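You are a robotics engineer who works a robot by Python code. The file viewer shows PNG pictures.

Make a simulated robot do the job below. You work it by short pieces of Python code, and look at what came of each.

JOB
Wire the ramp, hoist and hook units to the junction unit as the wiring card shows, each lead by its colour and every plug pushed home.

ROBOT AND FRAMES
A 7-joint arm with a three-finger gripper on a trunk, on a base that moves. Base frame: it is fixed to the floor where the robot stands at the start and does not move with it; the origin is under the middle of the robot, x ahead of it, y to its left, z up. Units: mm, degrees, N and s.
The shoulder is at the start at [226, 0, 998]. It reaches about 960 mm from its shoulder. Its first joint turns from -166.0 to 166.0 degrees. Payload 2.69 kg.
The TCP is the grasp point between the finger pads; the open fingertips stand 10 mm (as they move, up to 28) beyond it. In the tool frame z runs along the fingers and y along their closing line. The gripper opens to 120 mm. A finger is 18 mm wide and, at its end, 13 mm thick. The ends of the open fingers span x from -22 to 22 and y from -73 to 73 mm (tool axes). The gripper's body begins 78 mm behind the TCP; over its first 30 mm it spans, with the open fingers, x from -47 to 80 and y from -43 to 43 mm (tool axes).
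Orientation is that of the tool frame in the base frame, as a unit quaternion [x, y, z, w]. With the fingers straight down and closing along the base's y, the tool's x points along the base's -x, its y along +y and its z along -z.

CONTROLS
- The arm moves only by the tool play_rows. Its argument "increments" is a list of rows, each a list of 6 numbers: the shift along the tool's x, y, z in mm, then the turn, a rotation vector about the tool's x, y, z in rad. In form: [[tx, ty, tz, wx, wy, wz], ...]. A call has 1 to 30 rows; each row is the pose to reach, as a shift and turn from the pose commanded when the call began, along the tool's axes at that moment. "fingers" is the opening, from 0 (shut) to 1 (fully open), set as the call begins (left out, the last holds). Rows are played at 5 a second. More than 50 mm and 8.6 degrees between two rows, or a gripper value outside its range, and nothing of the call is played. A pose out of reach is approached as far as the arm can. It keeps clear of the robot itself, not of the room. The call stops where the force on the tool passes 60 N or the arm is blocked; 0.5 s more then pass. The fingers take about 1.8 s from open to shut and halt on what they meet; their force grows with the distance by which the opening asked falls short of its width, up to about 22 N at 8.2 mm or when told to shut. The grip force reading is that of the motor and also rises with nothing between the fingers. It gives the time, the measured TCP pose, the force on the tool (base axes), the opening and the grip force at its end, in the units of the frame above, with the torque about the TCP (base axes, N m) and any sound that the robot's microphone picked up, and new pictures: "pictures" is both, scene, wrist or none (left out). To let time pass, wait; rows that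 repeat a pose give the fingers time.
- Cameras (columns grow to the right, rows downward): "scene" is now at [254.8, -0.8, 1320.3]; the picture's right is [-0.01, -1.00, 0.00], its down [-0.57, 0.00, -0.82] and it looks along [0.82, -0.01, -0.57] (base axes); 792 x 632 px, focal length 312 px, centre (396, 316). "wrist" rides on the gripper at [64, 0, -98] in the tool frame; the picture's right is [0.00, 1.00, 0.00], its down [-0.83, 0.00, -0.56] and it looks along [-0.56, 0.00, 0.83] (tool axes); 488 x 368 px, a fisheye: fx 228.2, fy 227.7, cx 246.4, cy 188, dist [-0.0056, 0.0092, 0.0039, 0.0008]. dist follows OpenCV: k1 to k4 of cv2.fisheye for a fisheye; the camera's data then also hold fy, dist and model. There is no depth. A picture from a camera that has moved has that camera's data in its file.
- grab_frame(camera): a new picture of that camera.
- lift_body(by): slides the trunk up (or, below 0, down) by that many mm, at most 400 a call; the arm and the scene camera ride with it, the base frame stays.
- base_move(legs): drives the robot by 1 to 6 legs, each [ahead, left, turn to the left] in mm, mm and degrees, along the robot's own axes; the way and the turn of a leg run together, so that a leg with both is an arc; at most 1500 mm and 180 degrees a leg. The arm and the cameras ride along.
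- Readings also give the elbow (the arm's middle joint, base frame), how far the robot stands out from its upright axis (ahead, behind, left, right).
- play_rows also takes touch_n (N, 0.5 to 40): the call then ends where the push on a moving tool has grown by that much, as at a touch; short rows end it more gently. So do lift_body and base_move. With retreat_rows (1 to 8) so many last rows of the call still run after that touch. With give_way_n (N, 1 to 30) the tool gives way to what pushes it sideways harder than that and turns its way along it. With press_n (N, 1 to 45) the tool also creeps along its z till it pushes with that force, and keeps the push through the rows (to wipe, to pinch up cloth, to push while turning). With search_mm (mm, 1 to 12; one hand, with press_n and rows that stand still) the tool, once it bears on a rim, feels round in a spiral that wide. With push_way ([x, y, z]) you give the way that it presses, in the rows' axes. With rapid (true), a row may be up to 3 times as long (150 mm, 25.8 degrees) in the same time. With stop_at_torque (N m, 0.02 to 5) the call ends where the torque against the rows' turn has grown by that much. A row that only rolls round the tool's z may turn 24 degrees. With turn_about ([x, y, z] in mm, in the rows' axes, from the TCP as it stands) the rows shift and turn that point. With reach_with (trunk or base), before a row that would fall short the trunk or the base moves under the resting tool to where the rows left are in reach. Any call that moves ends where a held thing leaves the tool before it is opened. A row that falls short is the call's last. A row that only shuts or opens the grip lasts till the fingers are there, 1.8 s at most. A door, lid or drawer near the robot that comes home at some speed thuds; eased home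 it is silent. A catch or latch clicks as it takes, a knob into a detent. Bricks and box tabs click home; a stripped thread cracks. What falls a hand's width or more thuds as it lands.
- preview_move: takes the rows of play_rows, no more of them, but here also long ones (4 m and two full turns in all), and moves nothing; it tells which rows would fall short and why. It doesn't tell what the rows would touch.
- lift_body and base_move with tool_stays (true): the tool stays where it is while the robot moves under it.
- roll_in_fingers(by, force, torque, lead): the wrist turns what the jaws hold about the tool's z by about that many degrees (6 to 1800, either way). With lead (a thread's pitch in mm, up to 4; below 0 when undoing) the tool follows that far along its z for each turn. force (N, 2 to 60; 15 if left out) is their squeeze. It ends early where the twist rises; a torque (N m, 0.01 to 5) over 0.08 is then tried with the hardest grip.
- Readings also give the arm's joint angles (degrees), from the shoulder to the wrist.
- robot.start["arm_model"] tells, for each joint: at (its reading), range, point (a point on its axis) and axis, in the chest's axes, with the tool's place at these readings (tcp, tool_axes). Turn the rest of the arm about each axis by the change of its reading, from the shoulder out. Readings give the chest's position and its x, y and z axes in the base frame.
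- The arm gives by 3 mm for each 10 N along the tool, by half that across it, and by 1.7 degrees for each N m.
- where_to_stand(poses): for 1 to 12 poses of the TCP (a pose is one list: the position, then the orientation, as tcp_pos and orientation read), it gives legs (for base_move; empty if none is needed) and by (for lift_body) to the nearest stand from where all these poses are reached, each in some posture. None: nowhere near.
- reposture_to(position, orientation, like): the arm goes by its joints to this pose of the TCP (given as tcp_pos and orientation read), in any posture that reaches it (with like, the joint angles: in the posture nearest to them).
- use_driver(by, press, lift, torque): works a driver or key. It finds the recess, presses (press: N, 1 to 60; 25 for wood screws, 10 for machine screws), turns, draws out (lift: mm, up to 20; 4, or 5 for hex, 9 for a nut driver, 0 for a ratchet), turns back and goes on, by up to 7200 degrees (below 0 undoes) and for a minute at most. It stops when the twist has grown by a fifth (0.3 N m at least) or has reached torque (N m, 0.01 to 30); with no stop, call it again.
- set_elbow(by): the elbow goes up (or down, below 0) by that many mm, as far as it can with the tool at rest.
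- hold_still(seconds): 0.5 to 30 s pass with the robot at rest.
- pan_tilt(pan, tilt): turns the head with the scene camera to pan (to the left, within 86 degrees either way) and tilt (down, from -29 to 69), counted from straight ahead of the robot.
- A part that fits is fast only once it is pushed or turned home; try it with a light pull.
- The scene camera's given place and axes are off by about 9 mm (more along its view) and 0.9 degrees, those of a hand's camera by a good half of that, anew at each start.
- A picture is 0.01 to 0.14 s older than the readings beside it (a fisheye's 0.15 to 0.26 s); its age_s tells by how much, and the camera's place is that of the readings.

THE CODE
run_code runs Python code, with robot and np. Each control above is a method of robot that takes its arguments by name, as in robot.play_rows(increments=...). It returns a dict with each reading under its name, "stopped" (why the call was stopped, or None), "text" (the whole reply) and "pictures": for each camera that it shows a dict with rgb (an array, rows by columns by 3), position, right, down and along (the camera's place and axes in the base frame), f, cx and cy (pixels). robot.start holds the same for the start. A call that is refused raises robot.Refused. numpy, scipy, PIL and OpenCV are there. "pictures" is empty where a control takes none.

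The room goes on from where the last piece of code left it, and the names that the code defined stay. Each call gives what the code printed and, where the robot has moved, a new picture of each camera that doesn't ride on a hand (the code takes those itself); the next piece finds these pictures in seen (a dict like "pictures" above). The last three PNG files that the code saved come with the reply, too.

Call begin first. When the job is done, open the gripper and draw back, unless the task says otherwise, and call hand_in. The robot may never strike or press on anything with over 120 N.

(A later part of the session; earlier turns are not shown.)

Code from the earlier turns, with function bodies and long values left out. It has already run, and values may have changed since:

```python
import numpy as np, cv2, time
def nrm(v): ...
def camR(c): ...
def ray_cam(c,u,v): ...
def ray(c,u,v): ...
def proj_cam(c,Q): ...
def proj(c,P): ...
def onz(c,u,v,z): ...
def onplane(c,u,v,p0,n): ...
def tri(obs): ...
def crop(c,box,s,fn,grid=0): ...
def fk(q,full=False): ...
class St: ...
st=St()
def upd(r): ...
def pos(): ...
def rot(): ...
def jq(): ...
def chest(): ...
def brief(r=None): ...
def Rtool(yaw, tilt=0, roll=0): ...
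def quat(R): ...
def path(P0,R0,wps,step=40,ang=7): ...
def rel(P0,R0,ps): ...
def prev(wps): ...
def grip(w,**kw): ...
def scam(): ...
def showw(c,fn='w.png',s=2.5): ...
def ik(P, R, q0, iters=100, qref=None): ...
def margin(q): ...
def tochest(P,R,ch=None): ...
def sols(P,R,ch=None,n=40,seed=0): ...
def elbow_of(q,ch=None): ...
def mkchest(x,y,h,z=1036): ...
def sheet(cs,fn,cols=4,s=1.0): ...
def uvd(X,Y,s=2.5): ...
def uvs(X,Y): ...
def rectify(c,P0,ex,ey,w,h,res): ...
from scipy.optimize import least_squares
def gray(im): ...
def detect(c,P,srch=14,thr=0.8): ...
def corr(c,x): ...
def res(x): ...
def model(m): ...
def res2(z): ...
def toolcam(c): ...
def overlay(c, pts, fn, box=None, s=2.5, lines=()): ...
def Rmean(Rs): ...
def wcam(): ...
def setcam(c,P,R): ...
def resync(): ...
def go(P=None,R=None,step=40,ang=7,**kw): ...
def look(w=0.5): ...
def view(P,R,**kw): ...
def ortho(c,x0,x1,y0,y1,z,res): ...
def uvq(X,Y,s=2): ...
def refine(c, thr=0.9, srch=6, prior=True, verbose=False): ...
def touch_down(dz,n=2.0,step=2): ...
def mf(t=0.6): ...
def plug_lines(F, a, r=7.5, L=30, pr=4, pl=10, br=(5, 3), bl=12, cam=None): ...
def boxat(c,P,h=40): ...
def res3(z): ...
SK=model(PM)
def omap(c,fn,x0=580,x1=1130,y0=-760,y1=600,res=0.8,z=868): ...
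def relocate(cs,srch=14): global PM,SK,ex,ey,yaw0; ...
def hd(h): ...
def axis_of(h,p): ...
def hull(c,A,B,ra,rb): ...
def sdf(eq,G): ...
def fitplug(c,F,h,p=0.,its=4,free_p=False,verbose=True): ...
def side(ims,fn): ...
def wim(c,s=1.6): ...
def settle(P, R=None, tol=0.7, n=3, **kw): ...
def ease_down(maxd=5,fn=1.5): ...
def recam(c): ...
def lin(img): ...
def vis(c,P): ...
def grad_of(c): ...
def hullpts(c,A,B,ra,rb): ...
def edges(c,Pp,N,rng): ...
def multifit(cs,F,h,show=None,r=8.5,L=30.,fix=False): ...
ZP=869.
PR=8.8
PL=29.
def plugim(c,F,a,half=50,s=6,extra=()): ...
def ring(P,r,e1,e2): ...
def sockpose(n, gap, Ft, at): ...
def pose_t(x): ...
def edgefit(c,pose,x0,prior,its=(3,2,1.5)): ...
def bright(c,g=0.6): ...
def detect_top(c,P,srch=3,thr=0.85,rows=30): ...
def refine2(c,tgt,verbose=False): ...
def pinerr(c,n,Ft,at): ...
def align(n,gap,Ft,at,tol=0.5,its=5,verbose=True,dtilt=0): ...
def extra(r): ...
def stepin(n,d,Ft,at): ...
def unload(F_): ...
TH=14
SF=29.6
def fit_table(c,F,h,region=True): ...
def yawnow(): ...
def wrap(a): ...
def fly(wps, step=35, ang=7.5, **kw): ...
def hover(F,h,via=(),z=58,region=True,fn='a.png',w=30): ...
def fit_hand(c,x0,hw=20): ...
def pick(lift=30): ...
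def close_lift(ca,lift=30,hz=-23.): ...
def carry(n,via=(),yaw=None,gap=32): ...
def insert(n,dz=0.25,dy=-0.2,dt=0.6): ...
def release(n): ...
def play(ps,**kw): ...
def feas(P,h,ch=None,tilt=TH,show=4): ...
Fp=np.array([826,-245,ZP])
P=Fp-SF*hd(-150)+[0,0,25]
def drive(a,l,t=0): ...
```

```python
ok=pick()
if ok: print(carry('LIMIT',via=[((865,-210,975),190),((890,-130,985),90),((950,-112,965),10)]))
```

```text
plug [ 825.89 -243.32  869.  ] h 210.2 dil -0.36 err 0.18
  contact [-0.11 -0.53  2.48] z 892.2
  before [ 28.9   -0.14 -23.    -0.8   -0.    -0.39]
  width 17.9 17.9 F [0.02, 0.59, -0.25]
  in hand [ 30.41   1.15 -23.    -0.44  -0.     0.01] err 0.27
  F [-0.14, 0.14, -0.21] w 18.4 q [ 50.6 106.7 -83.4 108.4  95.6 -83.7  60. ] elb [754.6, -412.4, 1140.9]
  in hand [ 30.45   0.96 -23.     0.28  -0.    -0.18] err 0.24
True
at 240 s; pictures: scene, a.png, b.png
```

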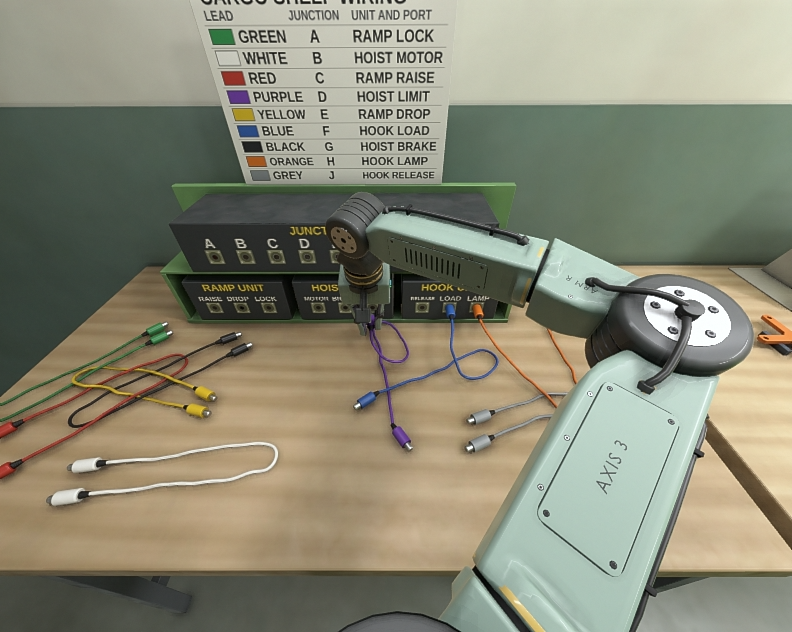

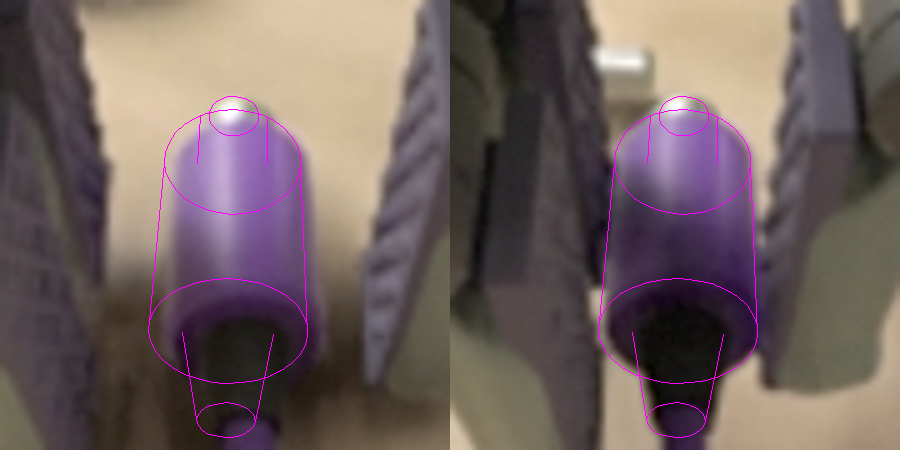

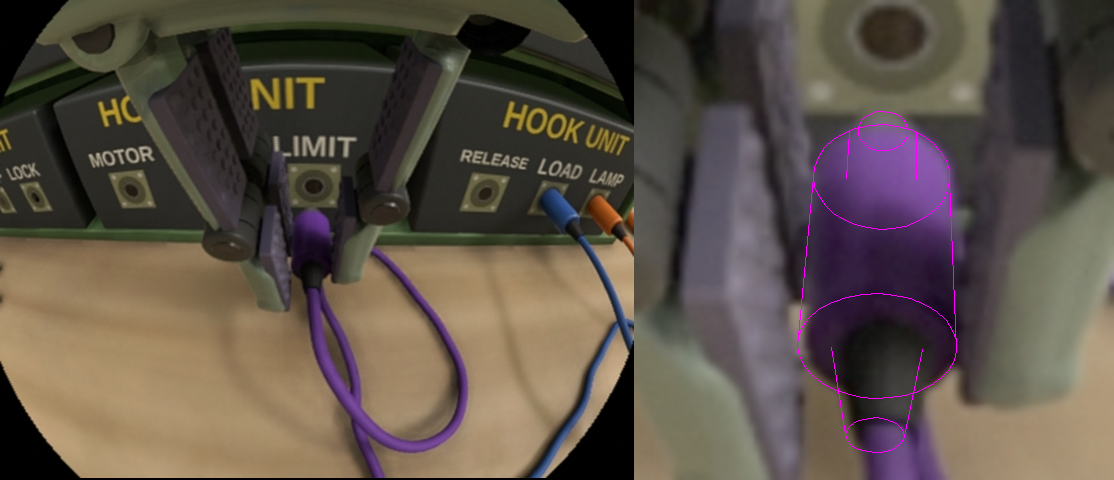

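```python
if insert('LIMIT'):
    release('LIMIT')
    hover((827,-299),111,via=[((930,-200,1010),30)])
```

```text
tip [-1.02 -0.15  0.14] ang [-0.03  0.65] F [-0.15  0.24  0.05] T [0.02, 0.03, 0.0] w 18.0 
  tip [ 0.7  -0.25  0.49] ang [-0.01  0.55] F [-1.02 -0.67 -0.98] T [-0.06, 0.1, -0.01] w 18.0 
  tip [ 2.55 -0.29  0.51] ang [0.05 0.25] F [-3.98  0.06 -2.05] T [0.01, 0.19, -0.05] w 18.0 
  tip [ 4.11 -0.15  0.53] ang [-0.14  0.41] F [-5.08 -2.38 -0.24] T [-0.07, 0.11, -0.06] w 18.0 
  tip [ 5.25 -0.11  0.41] ang [0.02 0.38] F [-8.94 -1.44  1.46] T [-0.05, 0.15, -0.05] w 18.0 
  tip [ 6.11 -0.05  0.48] ang [ 0.06 -0.06] F [-11.83  -1.37   0.1 ] T [-0.05, 0.26, -0.01] w 18.0 
  tip [ 9.15 -0.04  0.39] ang [ 0.23 -0.05] F [-10.12   1.04  -0.96] T [-0.01, 0.25, 0.06] w 18.0 {'heard': 'snap'}
  unload [-1.23  2.2  -1.6 ]
  plug [ 827.96 -301.31  869.  ] h 111.8 dil 0.09 err 0.20
  q [ 91.8  97.3 -75.5 118.3 117.4 -96.2 -77.5] elb [539.2, -537.9, 1086.7]
at 260 s; pictures: scene, b.png, a.png
```

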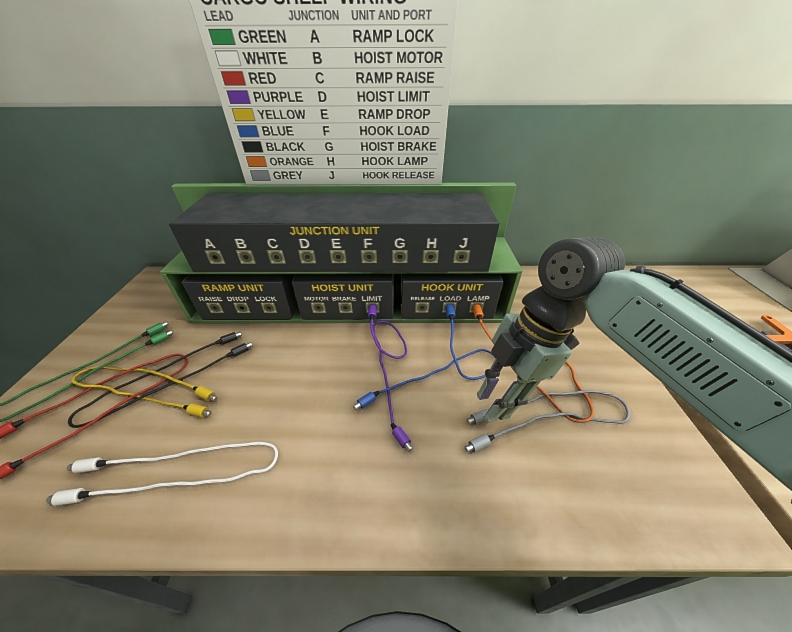

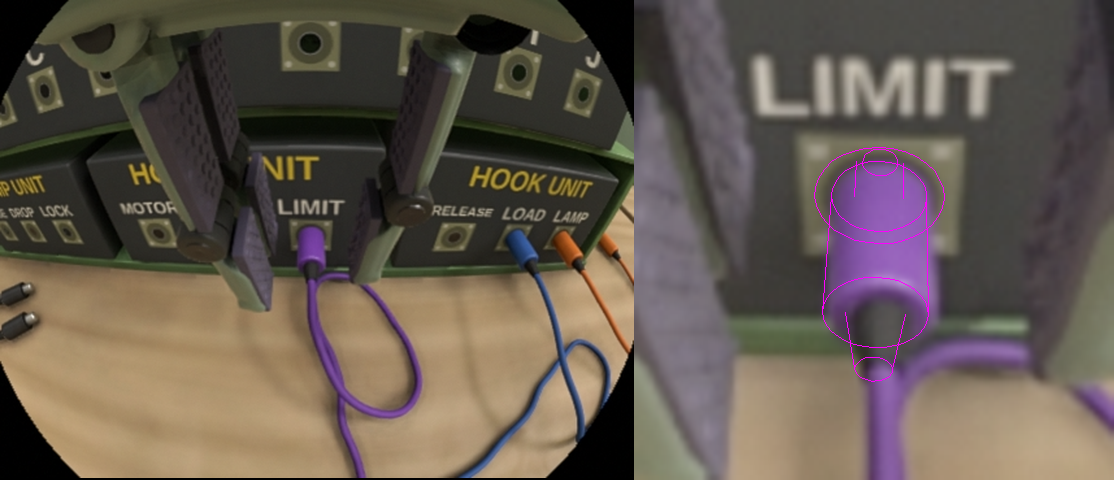

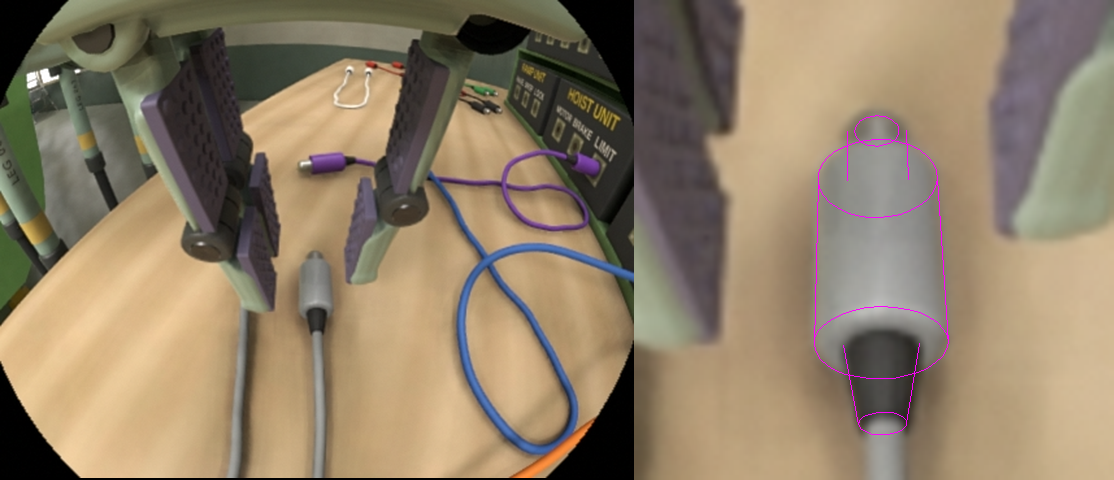

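```python
ok=pick()
if ok:
    fly([((860,-300,960),90),((940,-235,965),20)],step=20,ang=5); print(mf())
```

```text
plug [ 828.11 -300.71  869.  ] h 110.4 dil -0.34 err 0.23
  contact [ 0.19 -0.14  2.35] z 892.6
  before [ 30.58   0.63 -23.     1.41  -0.     0.15]
  width 17.6 17.6 F [-0.03, -0.1, -0.06]
  in hand [ 29.02   0.86 -23.     0.14  -0.     0.14] err 0.30
[ 0.23 -0.22 -0.21]
at 272 s; pictures: scene, a.png
```

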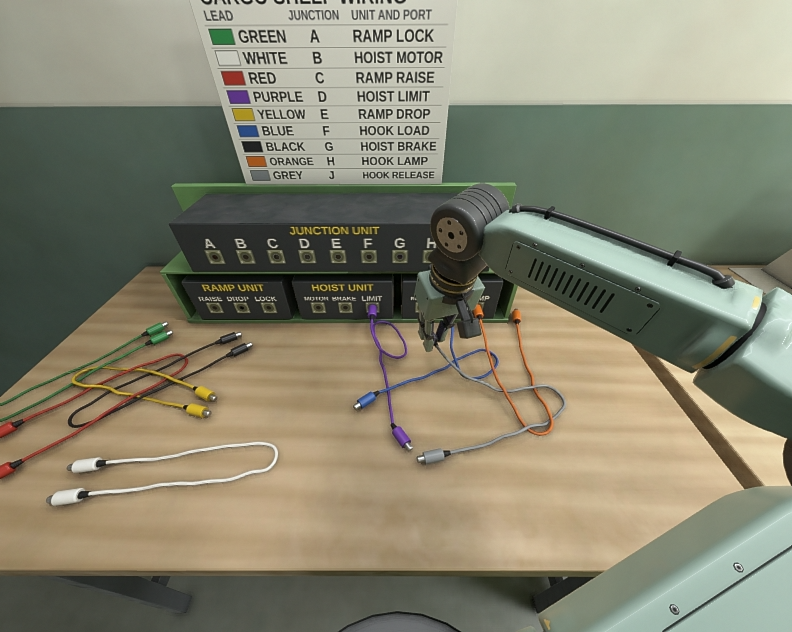

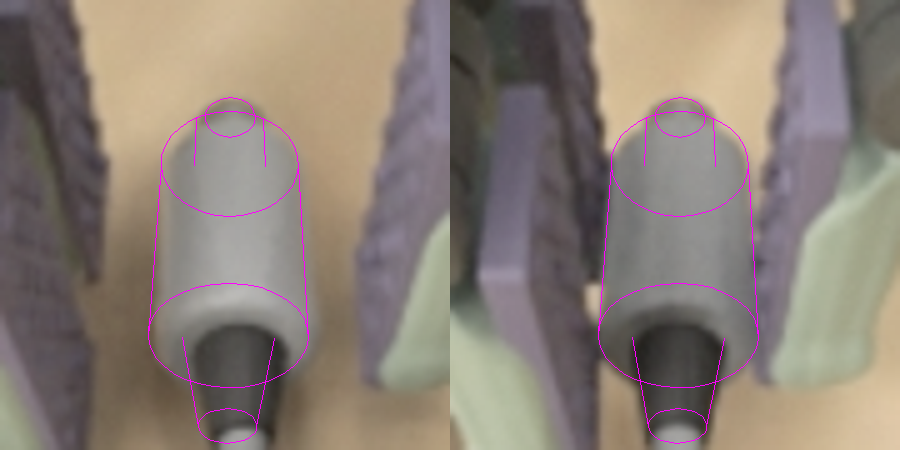

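```python
st.x[0]=28.2
print(carry('RELEASE'))
crop(scam(),(340,280,620,480),3,'a.png')
```

```text
F [-0.13, -0.23, -0.32] w 17.6 q [ 64.2 105.5 -82.4 108.2  96.9 -82.3  47.1] elb [691.5, -472.2, 1137.0]
  in hand [ 27.88   0.86 -23.     0.17  -0.     0.09] err 0.24
True
at 275 s; pictures: scene, b.png, a.png
```

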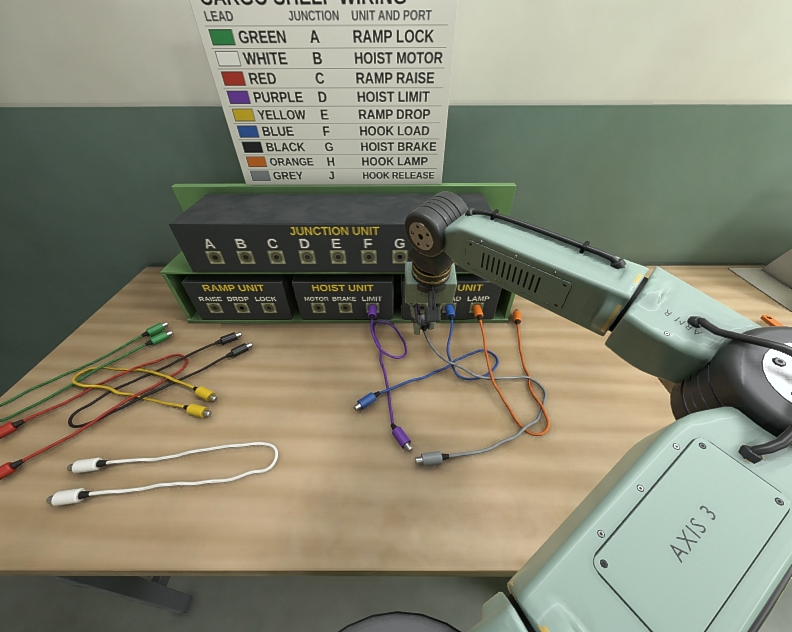

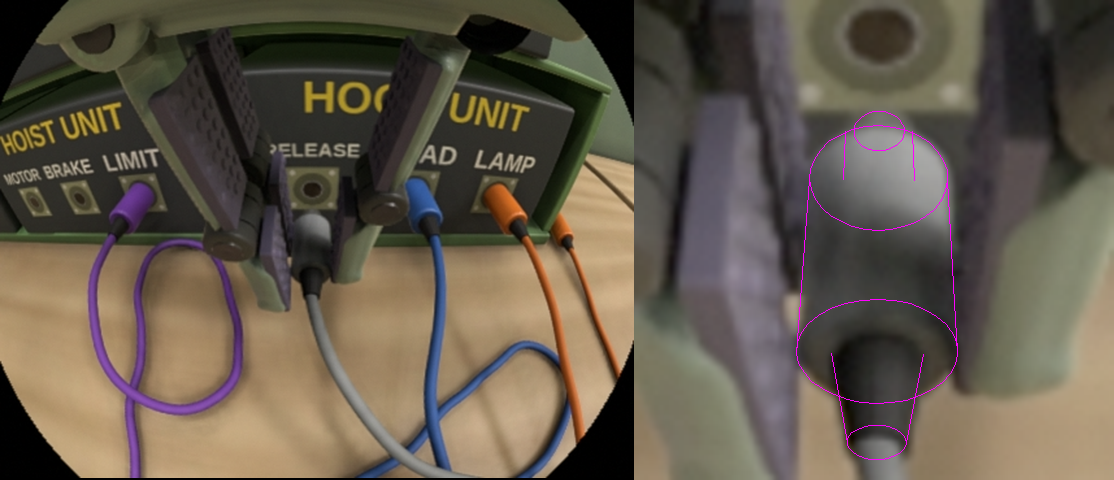

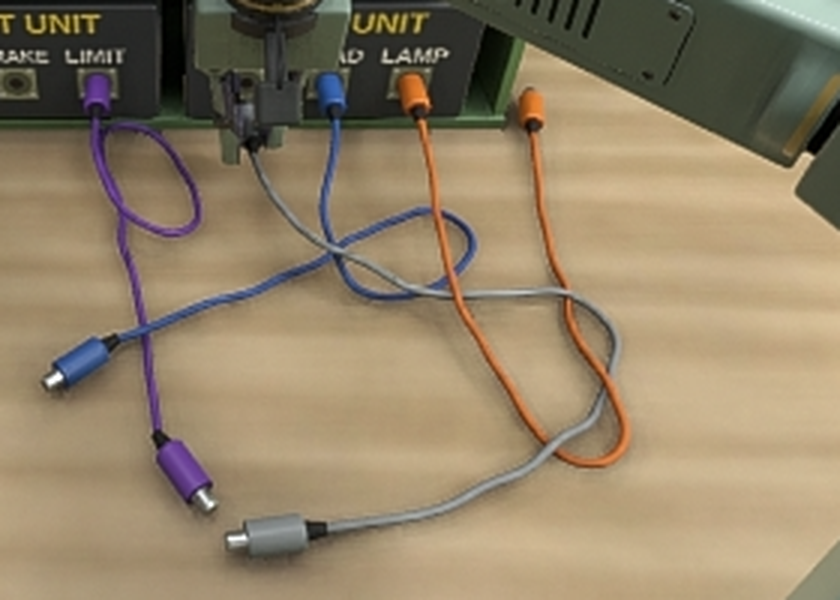

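```python
if insert('RELEASE'):
    release('RELEASE')
    fly([((960,-300,1010),0),((985,-450,980),0,5)],fingers=.8); c1=look(); st.yaw=0
    side([wim(c1,1.3),omap(c1,None,940,1150,-530,-330,0.45,869)],'a.png')
```

```text
tip [-0.27  0.19  0.39] ang [0.08 0.51] F [-1.11  0.05 -0.71] T [0.01, 0.05, 0.03] w 17.6 
  tip [1.55 0.23 0.5 ] ang [0.29 0.44] F [-3.68  1.73 -0.45] T [0.06, 0.09, 0.11] w 17.6 
  tip [ 3.04 -0.31  1.04] ang [0.04 0.27] F [-5.81  0.34 -0.16] T [0.02, 0.15, 0.02] w 17.6 
  tip [ 4.12 -0.43  0.72] ang [ 0.08 -0.01] F [-9.24 -0.2  -0.02] T [-0.01, 0.2, -0.02] w 17.6 
  tip [ 5.14 -0.15  0.84] ang [ 0.08 -0.16] F [-12.56  -0.16  -0.24] T [-0.05, 0.29, -0.01] w 17.6 
  tip [8.57 0.36 0.37] ang [ 0.13 -0.03] F [-10.42   0.02  -0.03] T [-0.02, 0.25, 0.02] w 17.6 {'heard': 'snap'}
  unload [-4.04 -1.79 -0.19]
  unload [-1.18 -2.63 -0.13]
at 291 s; pictures: scene, b.png, a.png
```

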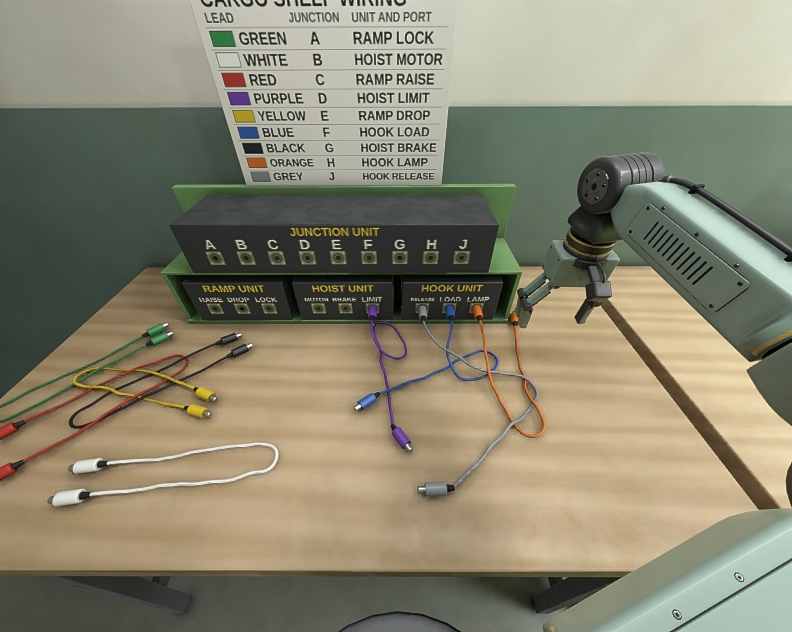

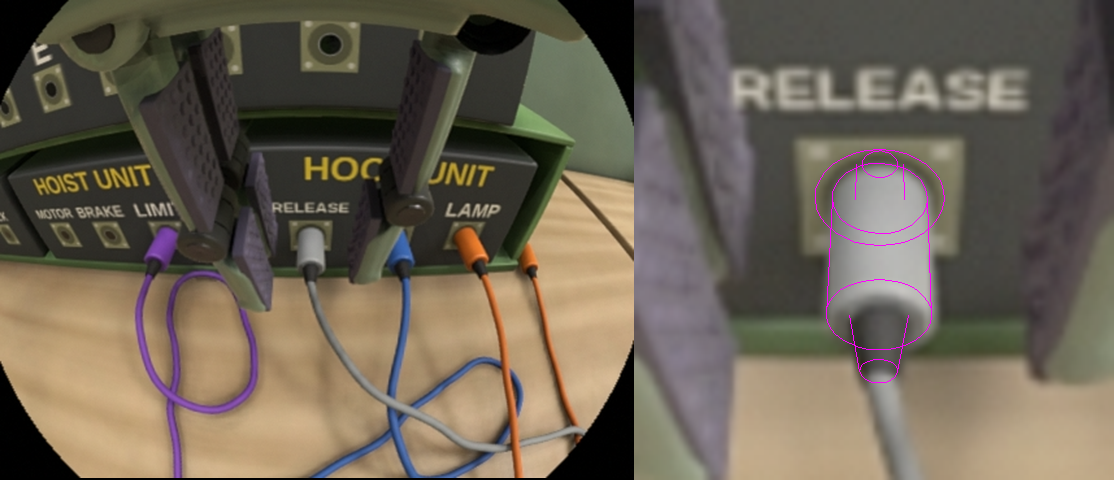

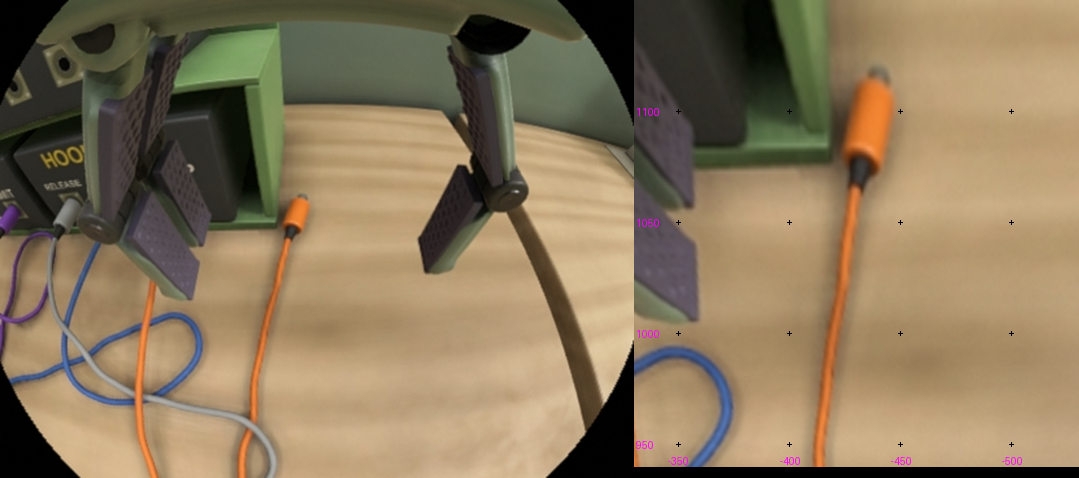

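```python
Pc=np.array([1000,-421.5,0])
fly([((995,-440,960),-7,0),(Pc+[0,0,912],-7,0)],fingers=24/120); c1=look()
side([wim(c1,1.3),omap(c1,None,950,1120,-500,-350,0.36,863)],'a.png'); print(c1['tcp'])
```

```text
[1000.01 -422.17  911.31]
at 293 s; pictures: scene, a.png
```

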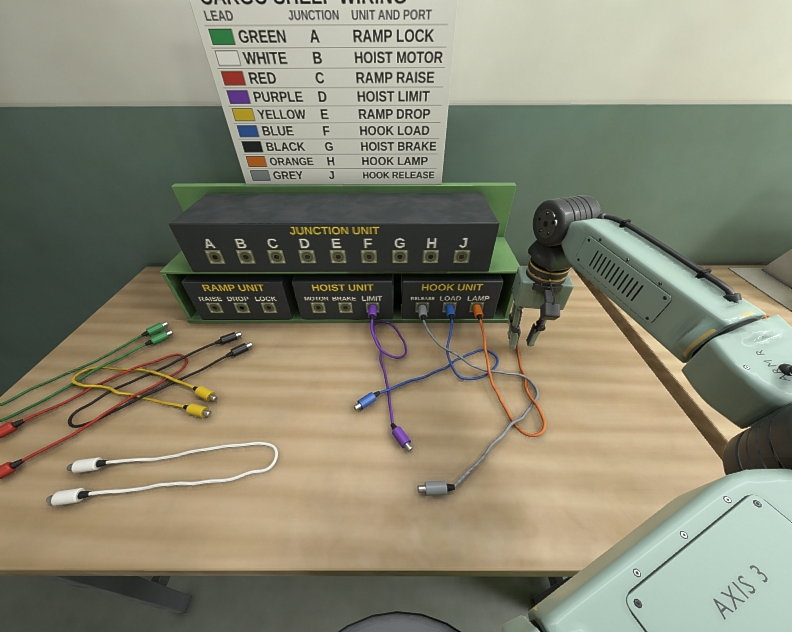

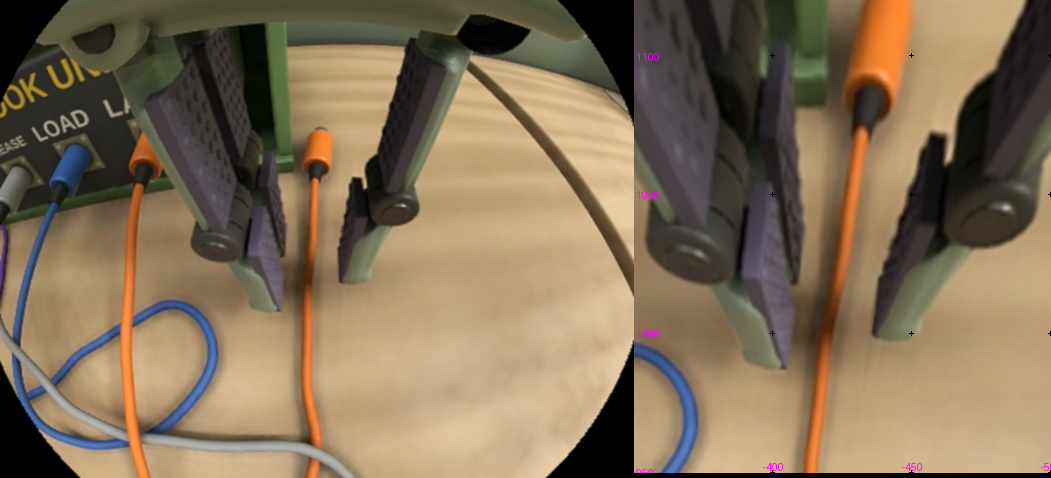

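```python
go(st.cmd[0]+[0,1.5,893-c1['tcp'][2]],step=6); grip(12)
go(st.cmd[0]-[0,0,3],step=2); ease_down(6,2.0)
grip(0); grip(0); brief()
if st.r['grip_width']>2:
    fly([(st.cmd[0]+[0,0,5],-7,0),((975,-445,894),-15,0),((945,-480,894),-25,0),((945,-480,890),-25,0)],step=8,ang=3); brief()
    grip(22); go(st.cmd[0]+[0,0,50],step=15)
c1=look(); side([wim(c1,1.3),omap(c1,None,900,1120,-600,-380,0.46,869)],'a.png')
```

```text
down 5.0 [-1.02  0.3   3.85] [1000.38 -419.28  886.89]
t=301.9 pos=[1000.3, -418.9, 886.4] F=[0.8, -1.4, 3.9] w=4.7 gf=22.4 q=[73.0, 99.7, -87.1, 88.8, 99.7, -93.1, 26.3] elb=[651.3, -504.0, 1099.0] | mean force: [0.66, 0.14, 5.01] | joints allow a turn about the tool's z of: [150.0, -190.0]
t=305.0 pos=[944.5, -479.2, 891.1] F=[-0.4, -0.3, 2.5] w=4.4 gf=21.3 q=[83.7, 100.6, -86.3, 93.3, 100.9, -93.1, 38.2] elb=[586.3, -529.7, 1099.4] | joints allow a turn about the tool's z of: [130.0, -210.0]
at 307 s; pictures: scene, a.png
```

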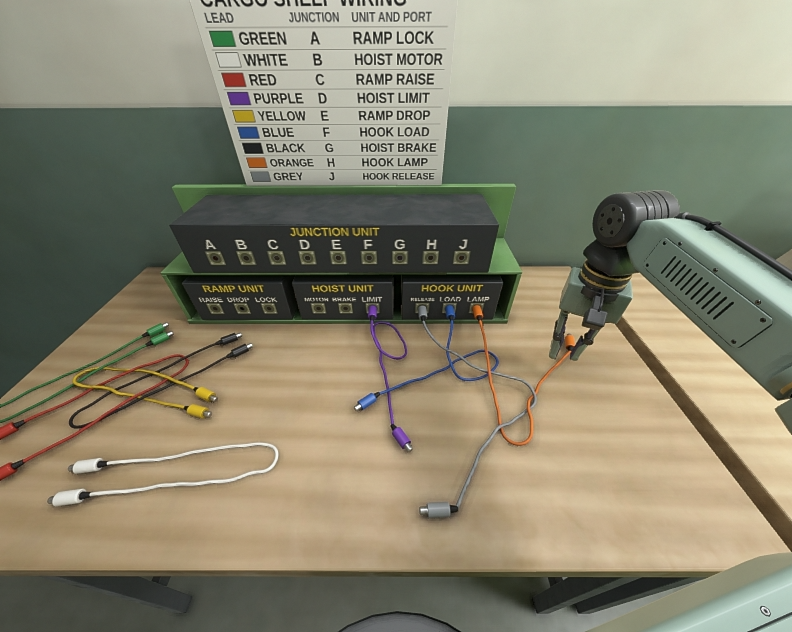

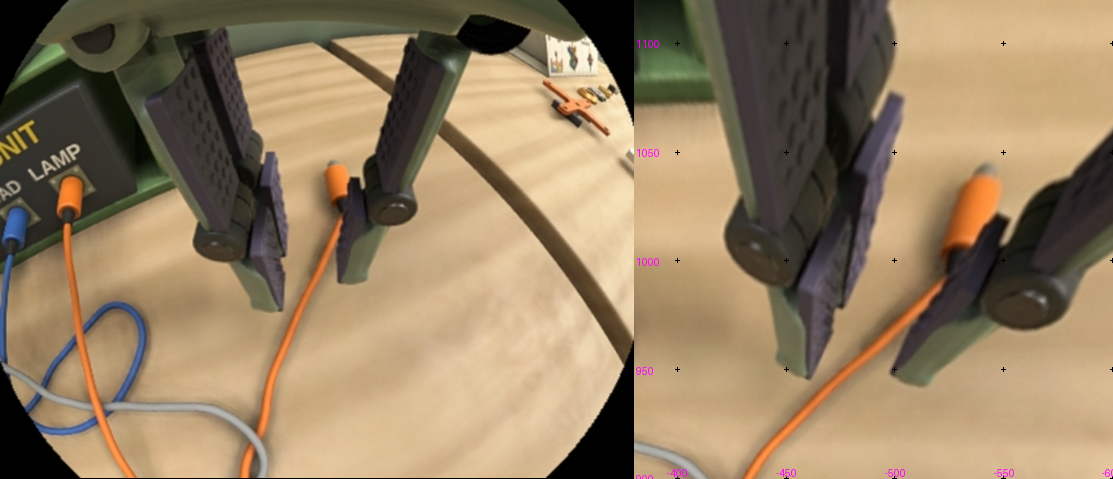

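```python
def splug(pf,pb,S=None):
    S=S or scam(); a=onz(S,*pf,ZP); b=onz(S,*pb,ZP); h=np.degrees(np.arctan2(*(a-b)[1::-1])); F=(a+b)/2+15*hd(h); print(F,round(h,1)); return F,h
S=scam(); Fg,hg=splug((428,510),(449,510),S)
omap(S,'a.png',600,1100,-600,-50,0.7,869)
for b in [(272,-200),(200,-200),(170,-200),(170,-150)]:
    ch=mkchest(*b,3,1030)
    print(b,feas(Fg-SF*hd(hg)+[0,0,24],hg,ch,show=1),feas(SK['J']+[-29,0,23],2,ch,show=1))
```

```text
[ 678.53 -218.26  869.  ] 92.9
(272, -200) [] [[64.0, 114.0, -75.0, 88.0, 107.0, -92.0, 30.0]]
(200, -200) [[105.0, 114.0, -78.0, 143.0, 126.0, -69.0, -56.0]] [[52.0, 113.0, -81.0, 70.0, 104.0, -93.0, 23.0]]
(170, -200) [[100.0, 116.0, -81.0, 138.0, 126.0, -68.0, -56.0]] [[46.0, 113.0, -83.0, 61.0, 103.0, -93.0, 19.0]]
(170, -150) [[106.0, 118.0, -84.0, 134.0, 128.0, -69.0, -67.0]] [[48.0, 110.0, -80.0, 57.0, 99.0, -96.0, 13.0]]
at 307 s; pictures: a.png
```

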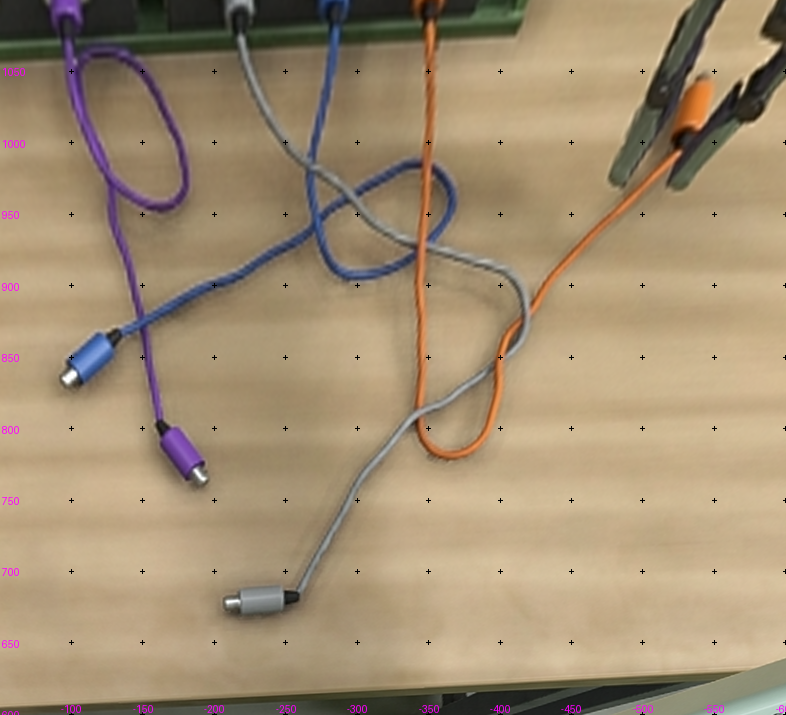

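```python
fly([((900,-400,1020),10)])
drive(-100,0)
hover(Fg,hg,via=[((730,-300,1000),70)])
```

```text
[171.5, -203.6, 2.9] None [-610.0, 3.0]
  plug [ 676.41 -201.48  869.  ] h 68.9 dil 0.04 err 0.29
  q [ 89.8  86.9 -66.  136.7 115.1 -97.7 -38.9] elb [446.9, -549.0, 1033.6]
at 315 s; pictures: scene, a.png
```

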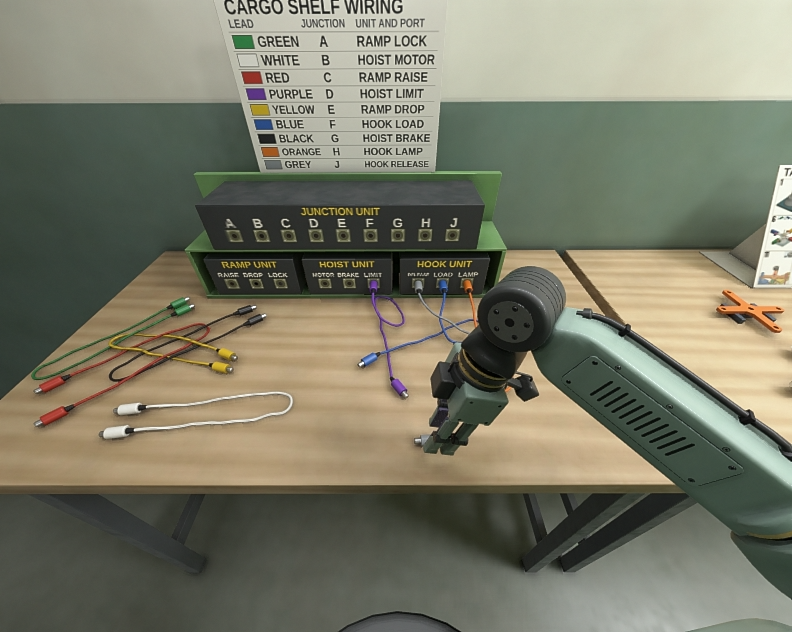

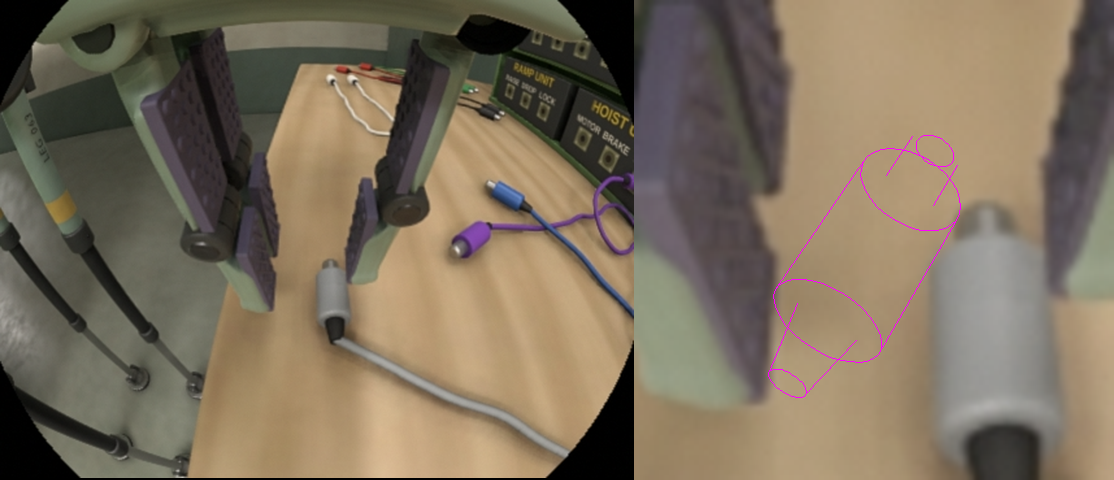

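```python
def wplug(c,pf,pb,s=1.3):
    a=onz(c,*uvd(*pf,s),ZP); b=onz(c,*uvd(*pb,s),ZP); h=np.degrees(np.arctan2(*(a-b)[1::-1])); h=st.yaw+wrap(h-st.yaw); F=(a+b)/2+15*hd(h); print(F,round(h,1)); return F,h
def rehover(F,h,region=False,z=58):
    F,h,_=fit_table(st.chov,F,h,region); P=F-SF*hd(h)+[0,0,z]
    fly([(P,h)],step=15,ang=5); c=look(); F,h2,err=fit_table(c,F,h,region); st.F,st.h=F,h2; st.yaw=h2; st.chov=c
    side([wim(c,1.3),plugim(bright(c,.8),F,hd(h2),48,5)],'a.png')
st.yaw=93
rehover(*wplug(st.chov,(331,278),(334,316)))
```

```text
[ 689.04 -216.4   869.  ] 94.3
  plug [ 689.65 -217.18  869.  ] h 94.8 dil -0.54 err 0.30
  plug [ 689.76 -217.75  869.  ] h 94.8 dil 0.18 err 0.18
at 317 s; pictures: scene, a.png
```

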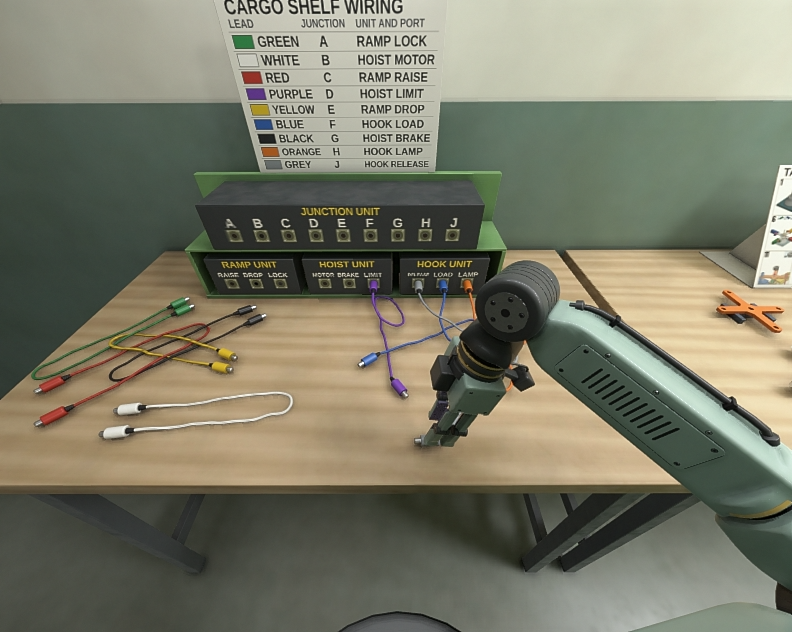

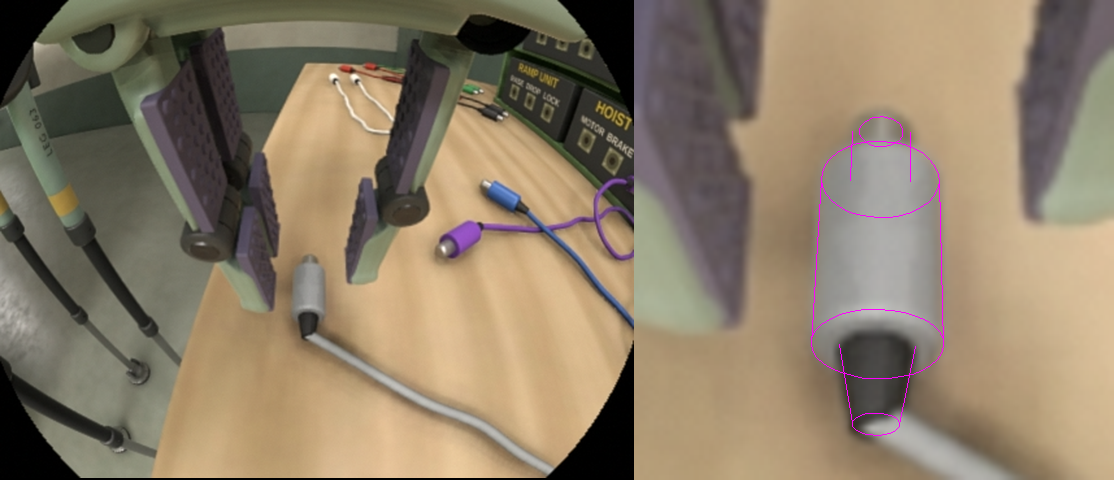

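```python
lib12 = r'''
def edgefit(c,pose,x0,prior,its=(3,2,1.5)):
    x=np.array(x0,float)
    for rng in its:
        Fc,a=pose(x); Pp,N=hullpts(c,Fc,Fc-PL*a,PR,PR)
        m=(sdf(hull(c,Fc-PL*a,Fc-60*a,5.5,3),Pp)>1)&(sdf(hull(c,Fc+10*a,Fc,4,4.5),Pp)>0.5)
        G=edges(c,Pp[m],N[m],rng)
        def f(x):
            Fc,a=pose(x); e=sdf(hull(c,Fc,Fc-PL*a,PR,PR),G)-x[-1]
            return np.r_[np.sign(e)*.4*np.sqrt(np.log1p((e/.4)**2)),prior(x),(x[-1]+.2)*2]
        x=least_squares(f,x).x
    return x,np.abs(f(x)[:len(G)]).mean()
'''
open('lib12.py','w').write(lib12); exec(lib12)
SF=30.
ok=pick()
if ok: print(carry('J',via=[((740,-280,985),70),((880,-310,1040),10)]))
```

```text
plug [ 689.04 -217.86  869.  ] h 94.1 dil 0.14 err 0.21
  contact [0.34 0.05 2.74] z 893.1
  before [ 30.19   0.31 -23.     0.    -0.     0.01]
  width 18.1 18.1 F [-0.14, -0.23, -0.15]
  in hand [ 30.01   1.24 -23.     0.31  -0.    -0.07] err 0.27
  F [-0.28, 0.51, -0.46] w 18.1 q [ 52.  111.6 -79.7  71.3 102.  -93.3  24.3] elb [639.0, -417.4, 1175.5]
  in hand [ 30.68   1.11 -23.     0.44  -0.    -0.1 ] err 0.28
True
at 334 s; pictures: scene, a.png, b.png
```

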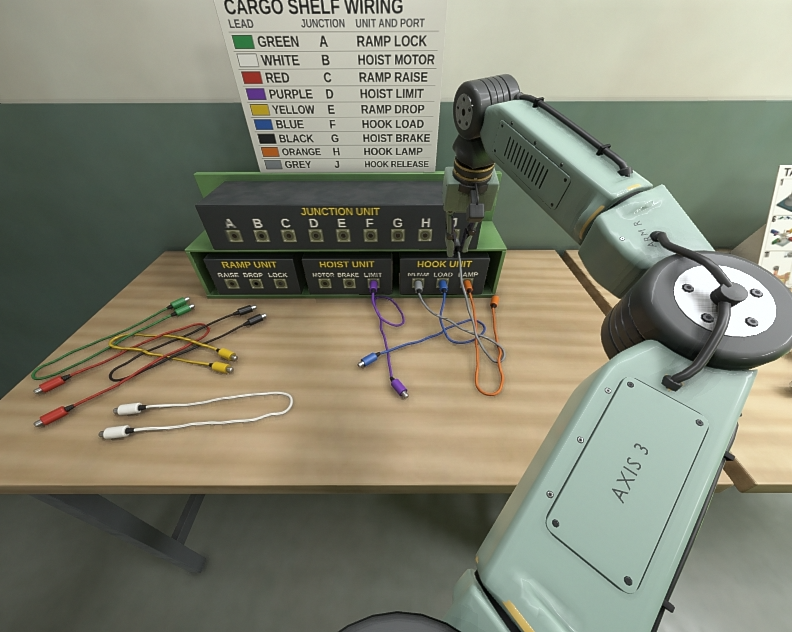

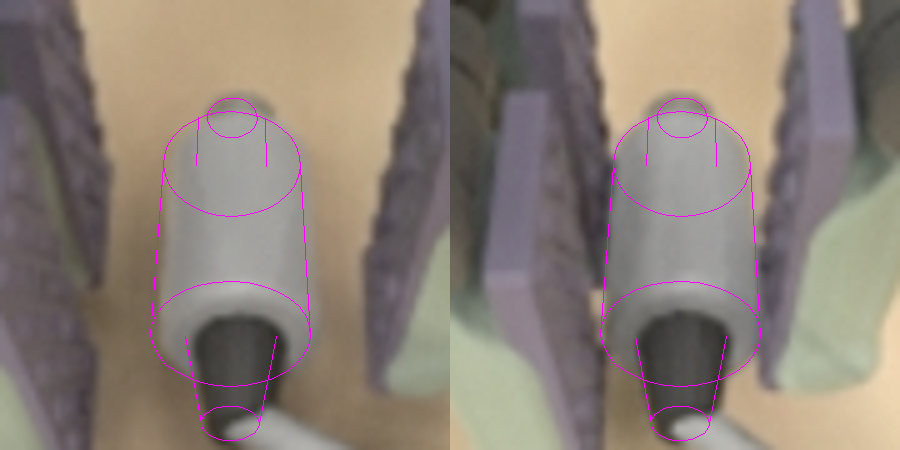

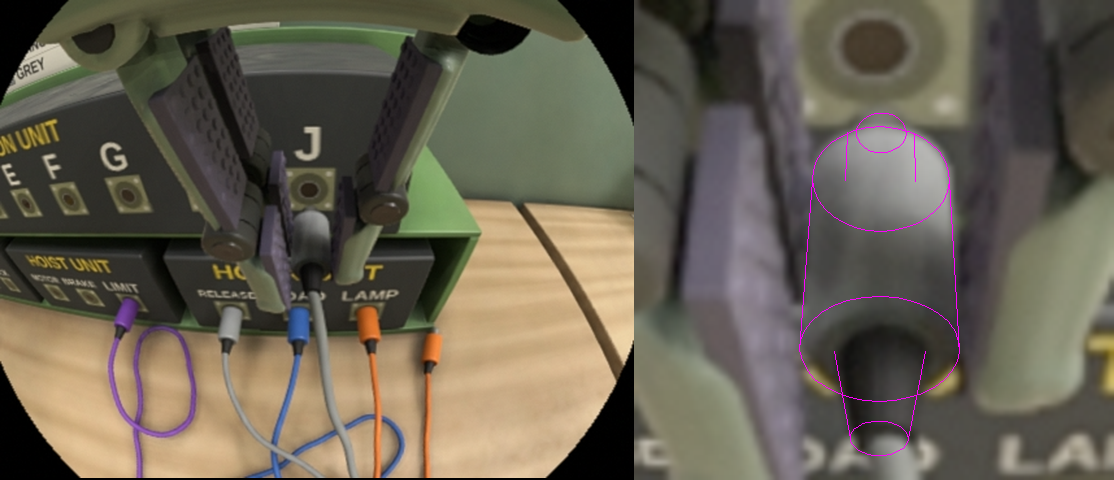

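```python
if insert('J'):
    release('J')
    fly([((960,-400,1080),0),((930,-440,1000),0,5)],fingers=.7); c1=look(); st.yaw=0
    side([wim(c1,1.3),omap(c1,None,820,1120,-550,-250,0.63,869)],'a.png')
```

```text
tip [-0.3   0.38 -0.14] ang [-0.24  0.44] F [-1.34 -2.03 -0.05] T [-0.04, 0.03, -0.08] w 18.1 
  tip [ 0.74 -0.03  0.22] ang [-0.32  0.43] F [-2.65 -2.5   1.44] T [-0.06, 0.01, -0.08] w 18.1 
  tip [ 3.39  0.09 -0.01] ang [0.09 0.58] F [-5.38 -1.85  0.33] T [-0.06, 0.03, -0.07] w 18.1 
  tip [ 4.93  0.43 -0.14] ang [0.19 0.33] F [-10.11  -1.02   0.6 ] T [-0.06, 0.18, -0.06] w 18.1 
  tip [ 5.24 -0.04  0.16] ang [0.2  0.13] F [-12.67  -0.99   0.41] T [-0.04, 0.24, 0.0] w 18.1 
  tip [ 8.33  0.59 -0.18] ang [-0.    0.09] F [-9.94 -2.32 -1.44] T [-0.05, 0.23, -0.07] w 18.1 {'heard': 'snap'}
  unload [-3.88 -2.   -1.08]
at 352 s; pictures: scene, b.png, a.png
```

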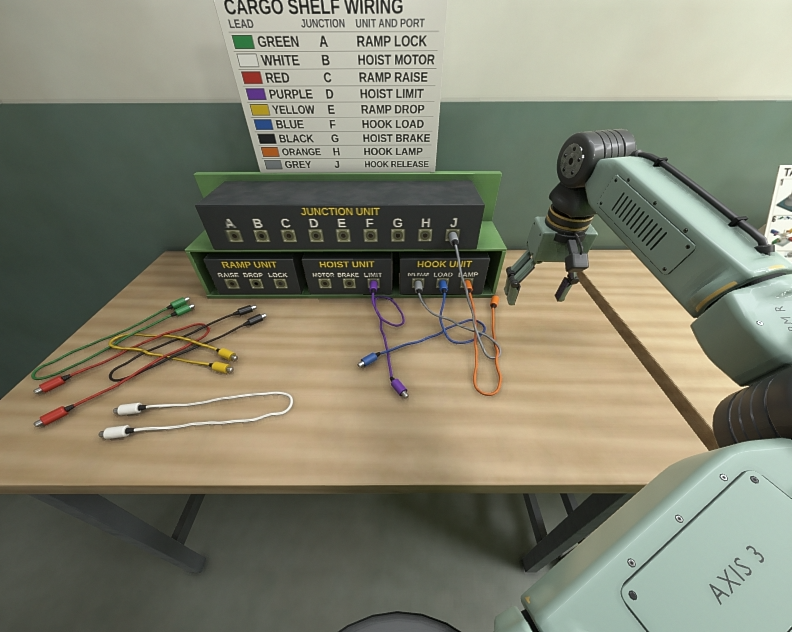

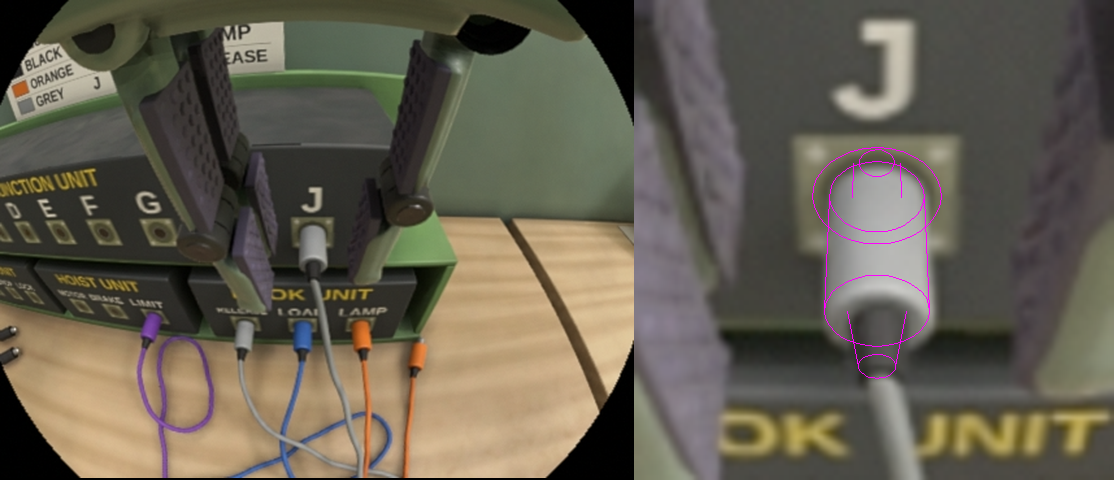

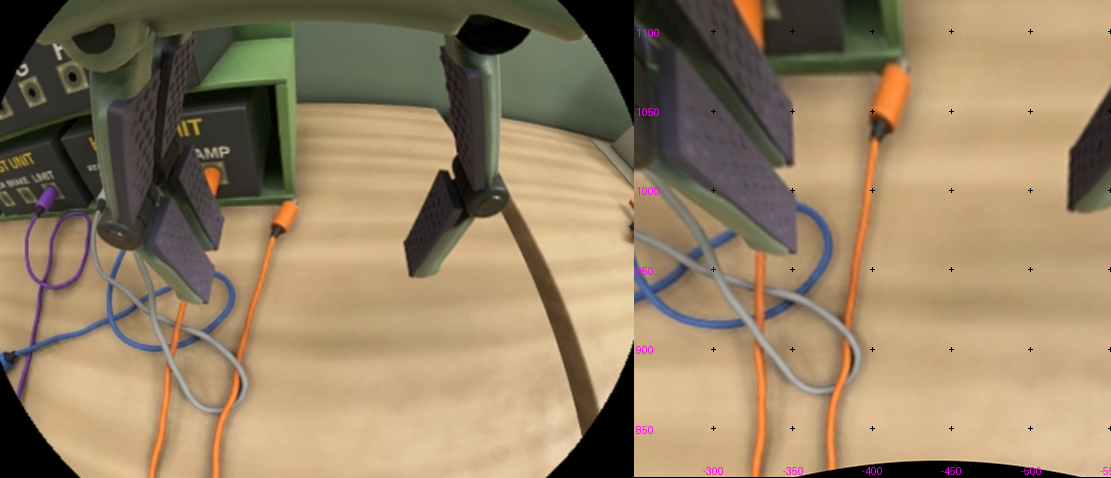

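```python
def drag(xy,h,wps,w=13,tilt=0):
    z0=888 if tilt==0 else 888+tilt*.3
    fly([((*xy,z0+45),h,tilt),((*xy,z0+15),h,tilt)],fingers=w/120,step=20); c=settle((*xy,z0+8),n=1); c_=c
    go(st.cmd[0]-[0,0,5.5],step=2); ease_down(6,1.8)
    grip(0); grip(0); wd=st.r['grip_width']; print('width',wd)
    if 2<wd<8:
        fly([(st.cmd[0]+[0,0,5],h,tilt)]+[((x_,y_,z0+6),h_,tilt) for x_,y_,h_ in wps]+[((*wps[-1][:2],z0+2),wps[-1][2],tilt)],step=8,ang=3); print(st.r['grip_width'],st.r['ft_force'])
    grip(20); go(st.cmd[0]+[0,0,45],step=15); return c_
c_=drag((1004,-398),-9,[(985,-425,-18),(965,-475,-30)])
c1=view(st.cmd[0]+[-20,0,30],None,fingers=.5); side([wim(c_,1.3),omap(c1,None,900,1120,-600,-380,0.46,869)],'a.png')
```

```text
down 3.0 [ 1.24 -1.33  4.2 ] [1004.94 -397.46  887.26]
width 3.9
3.9 [-0.6, 0.0, -1.3]
at 367 s; pictures: scene, a.png
```

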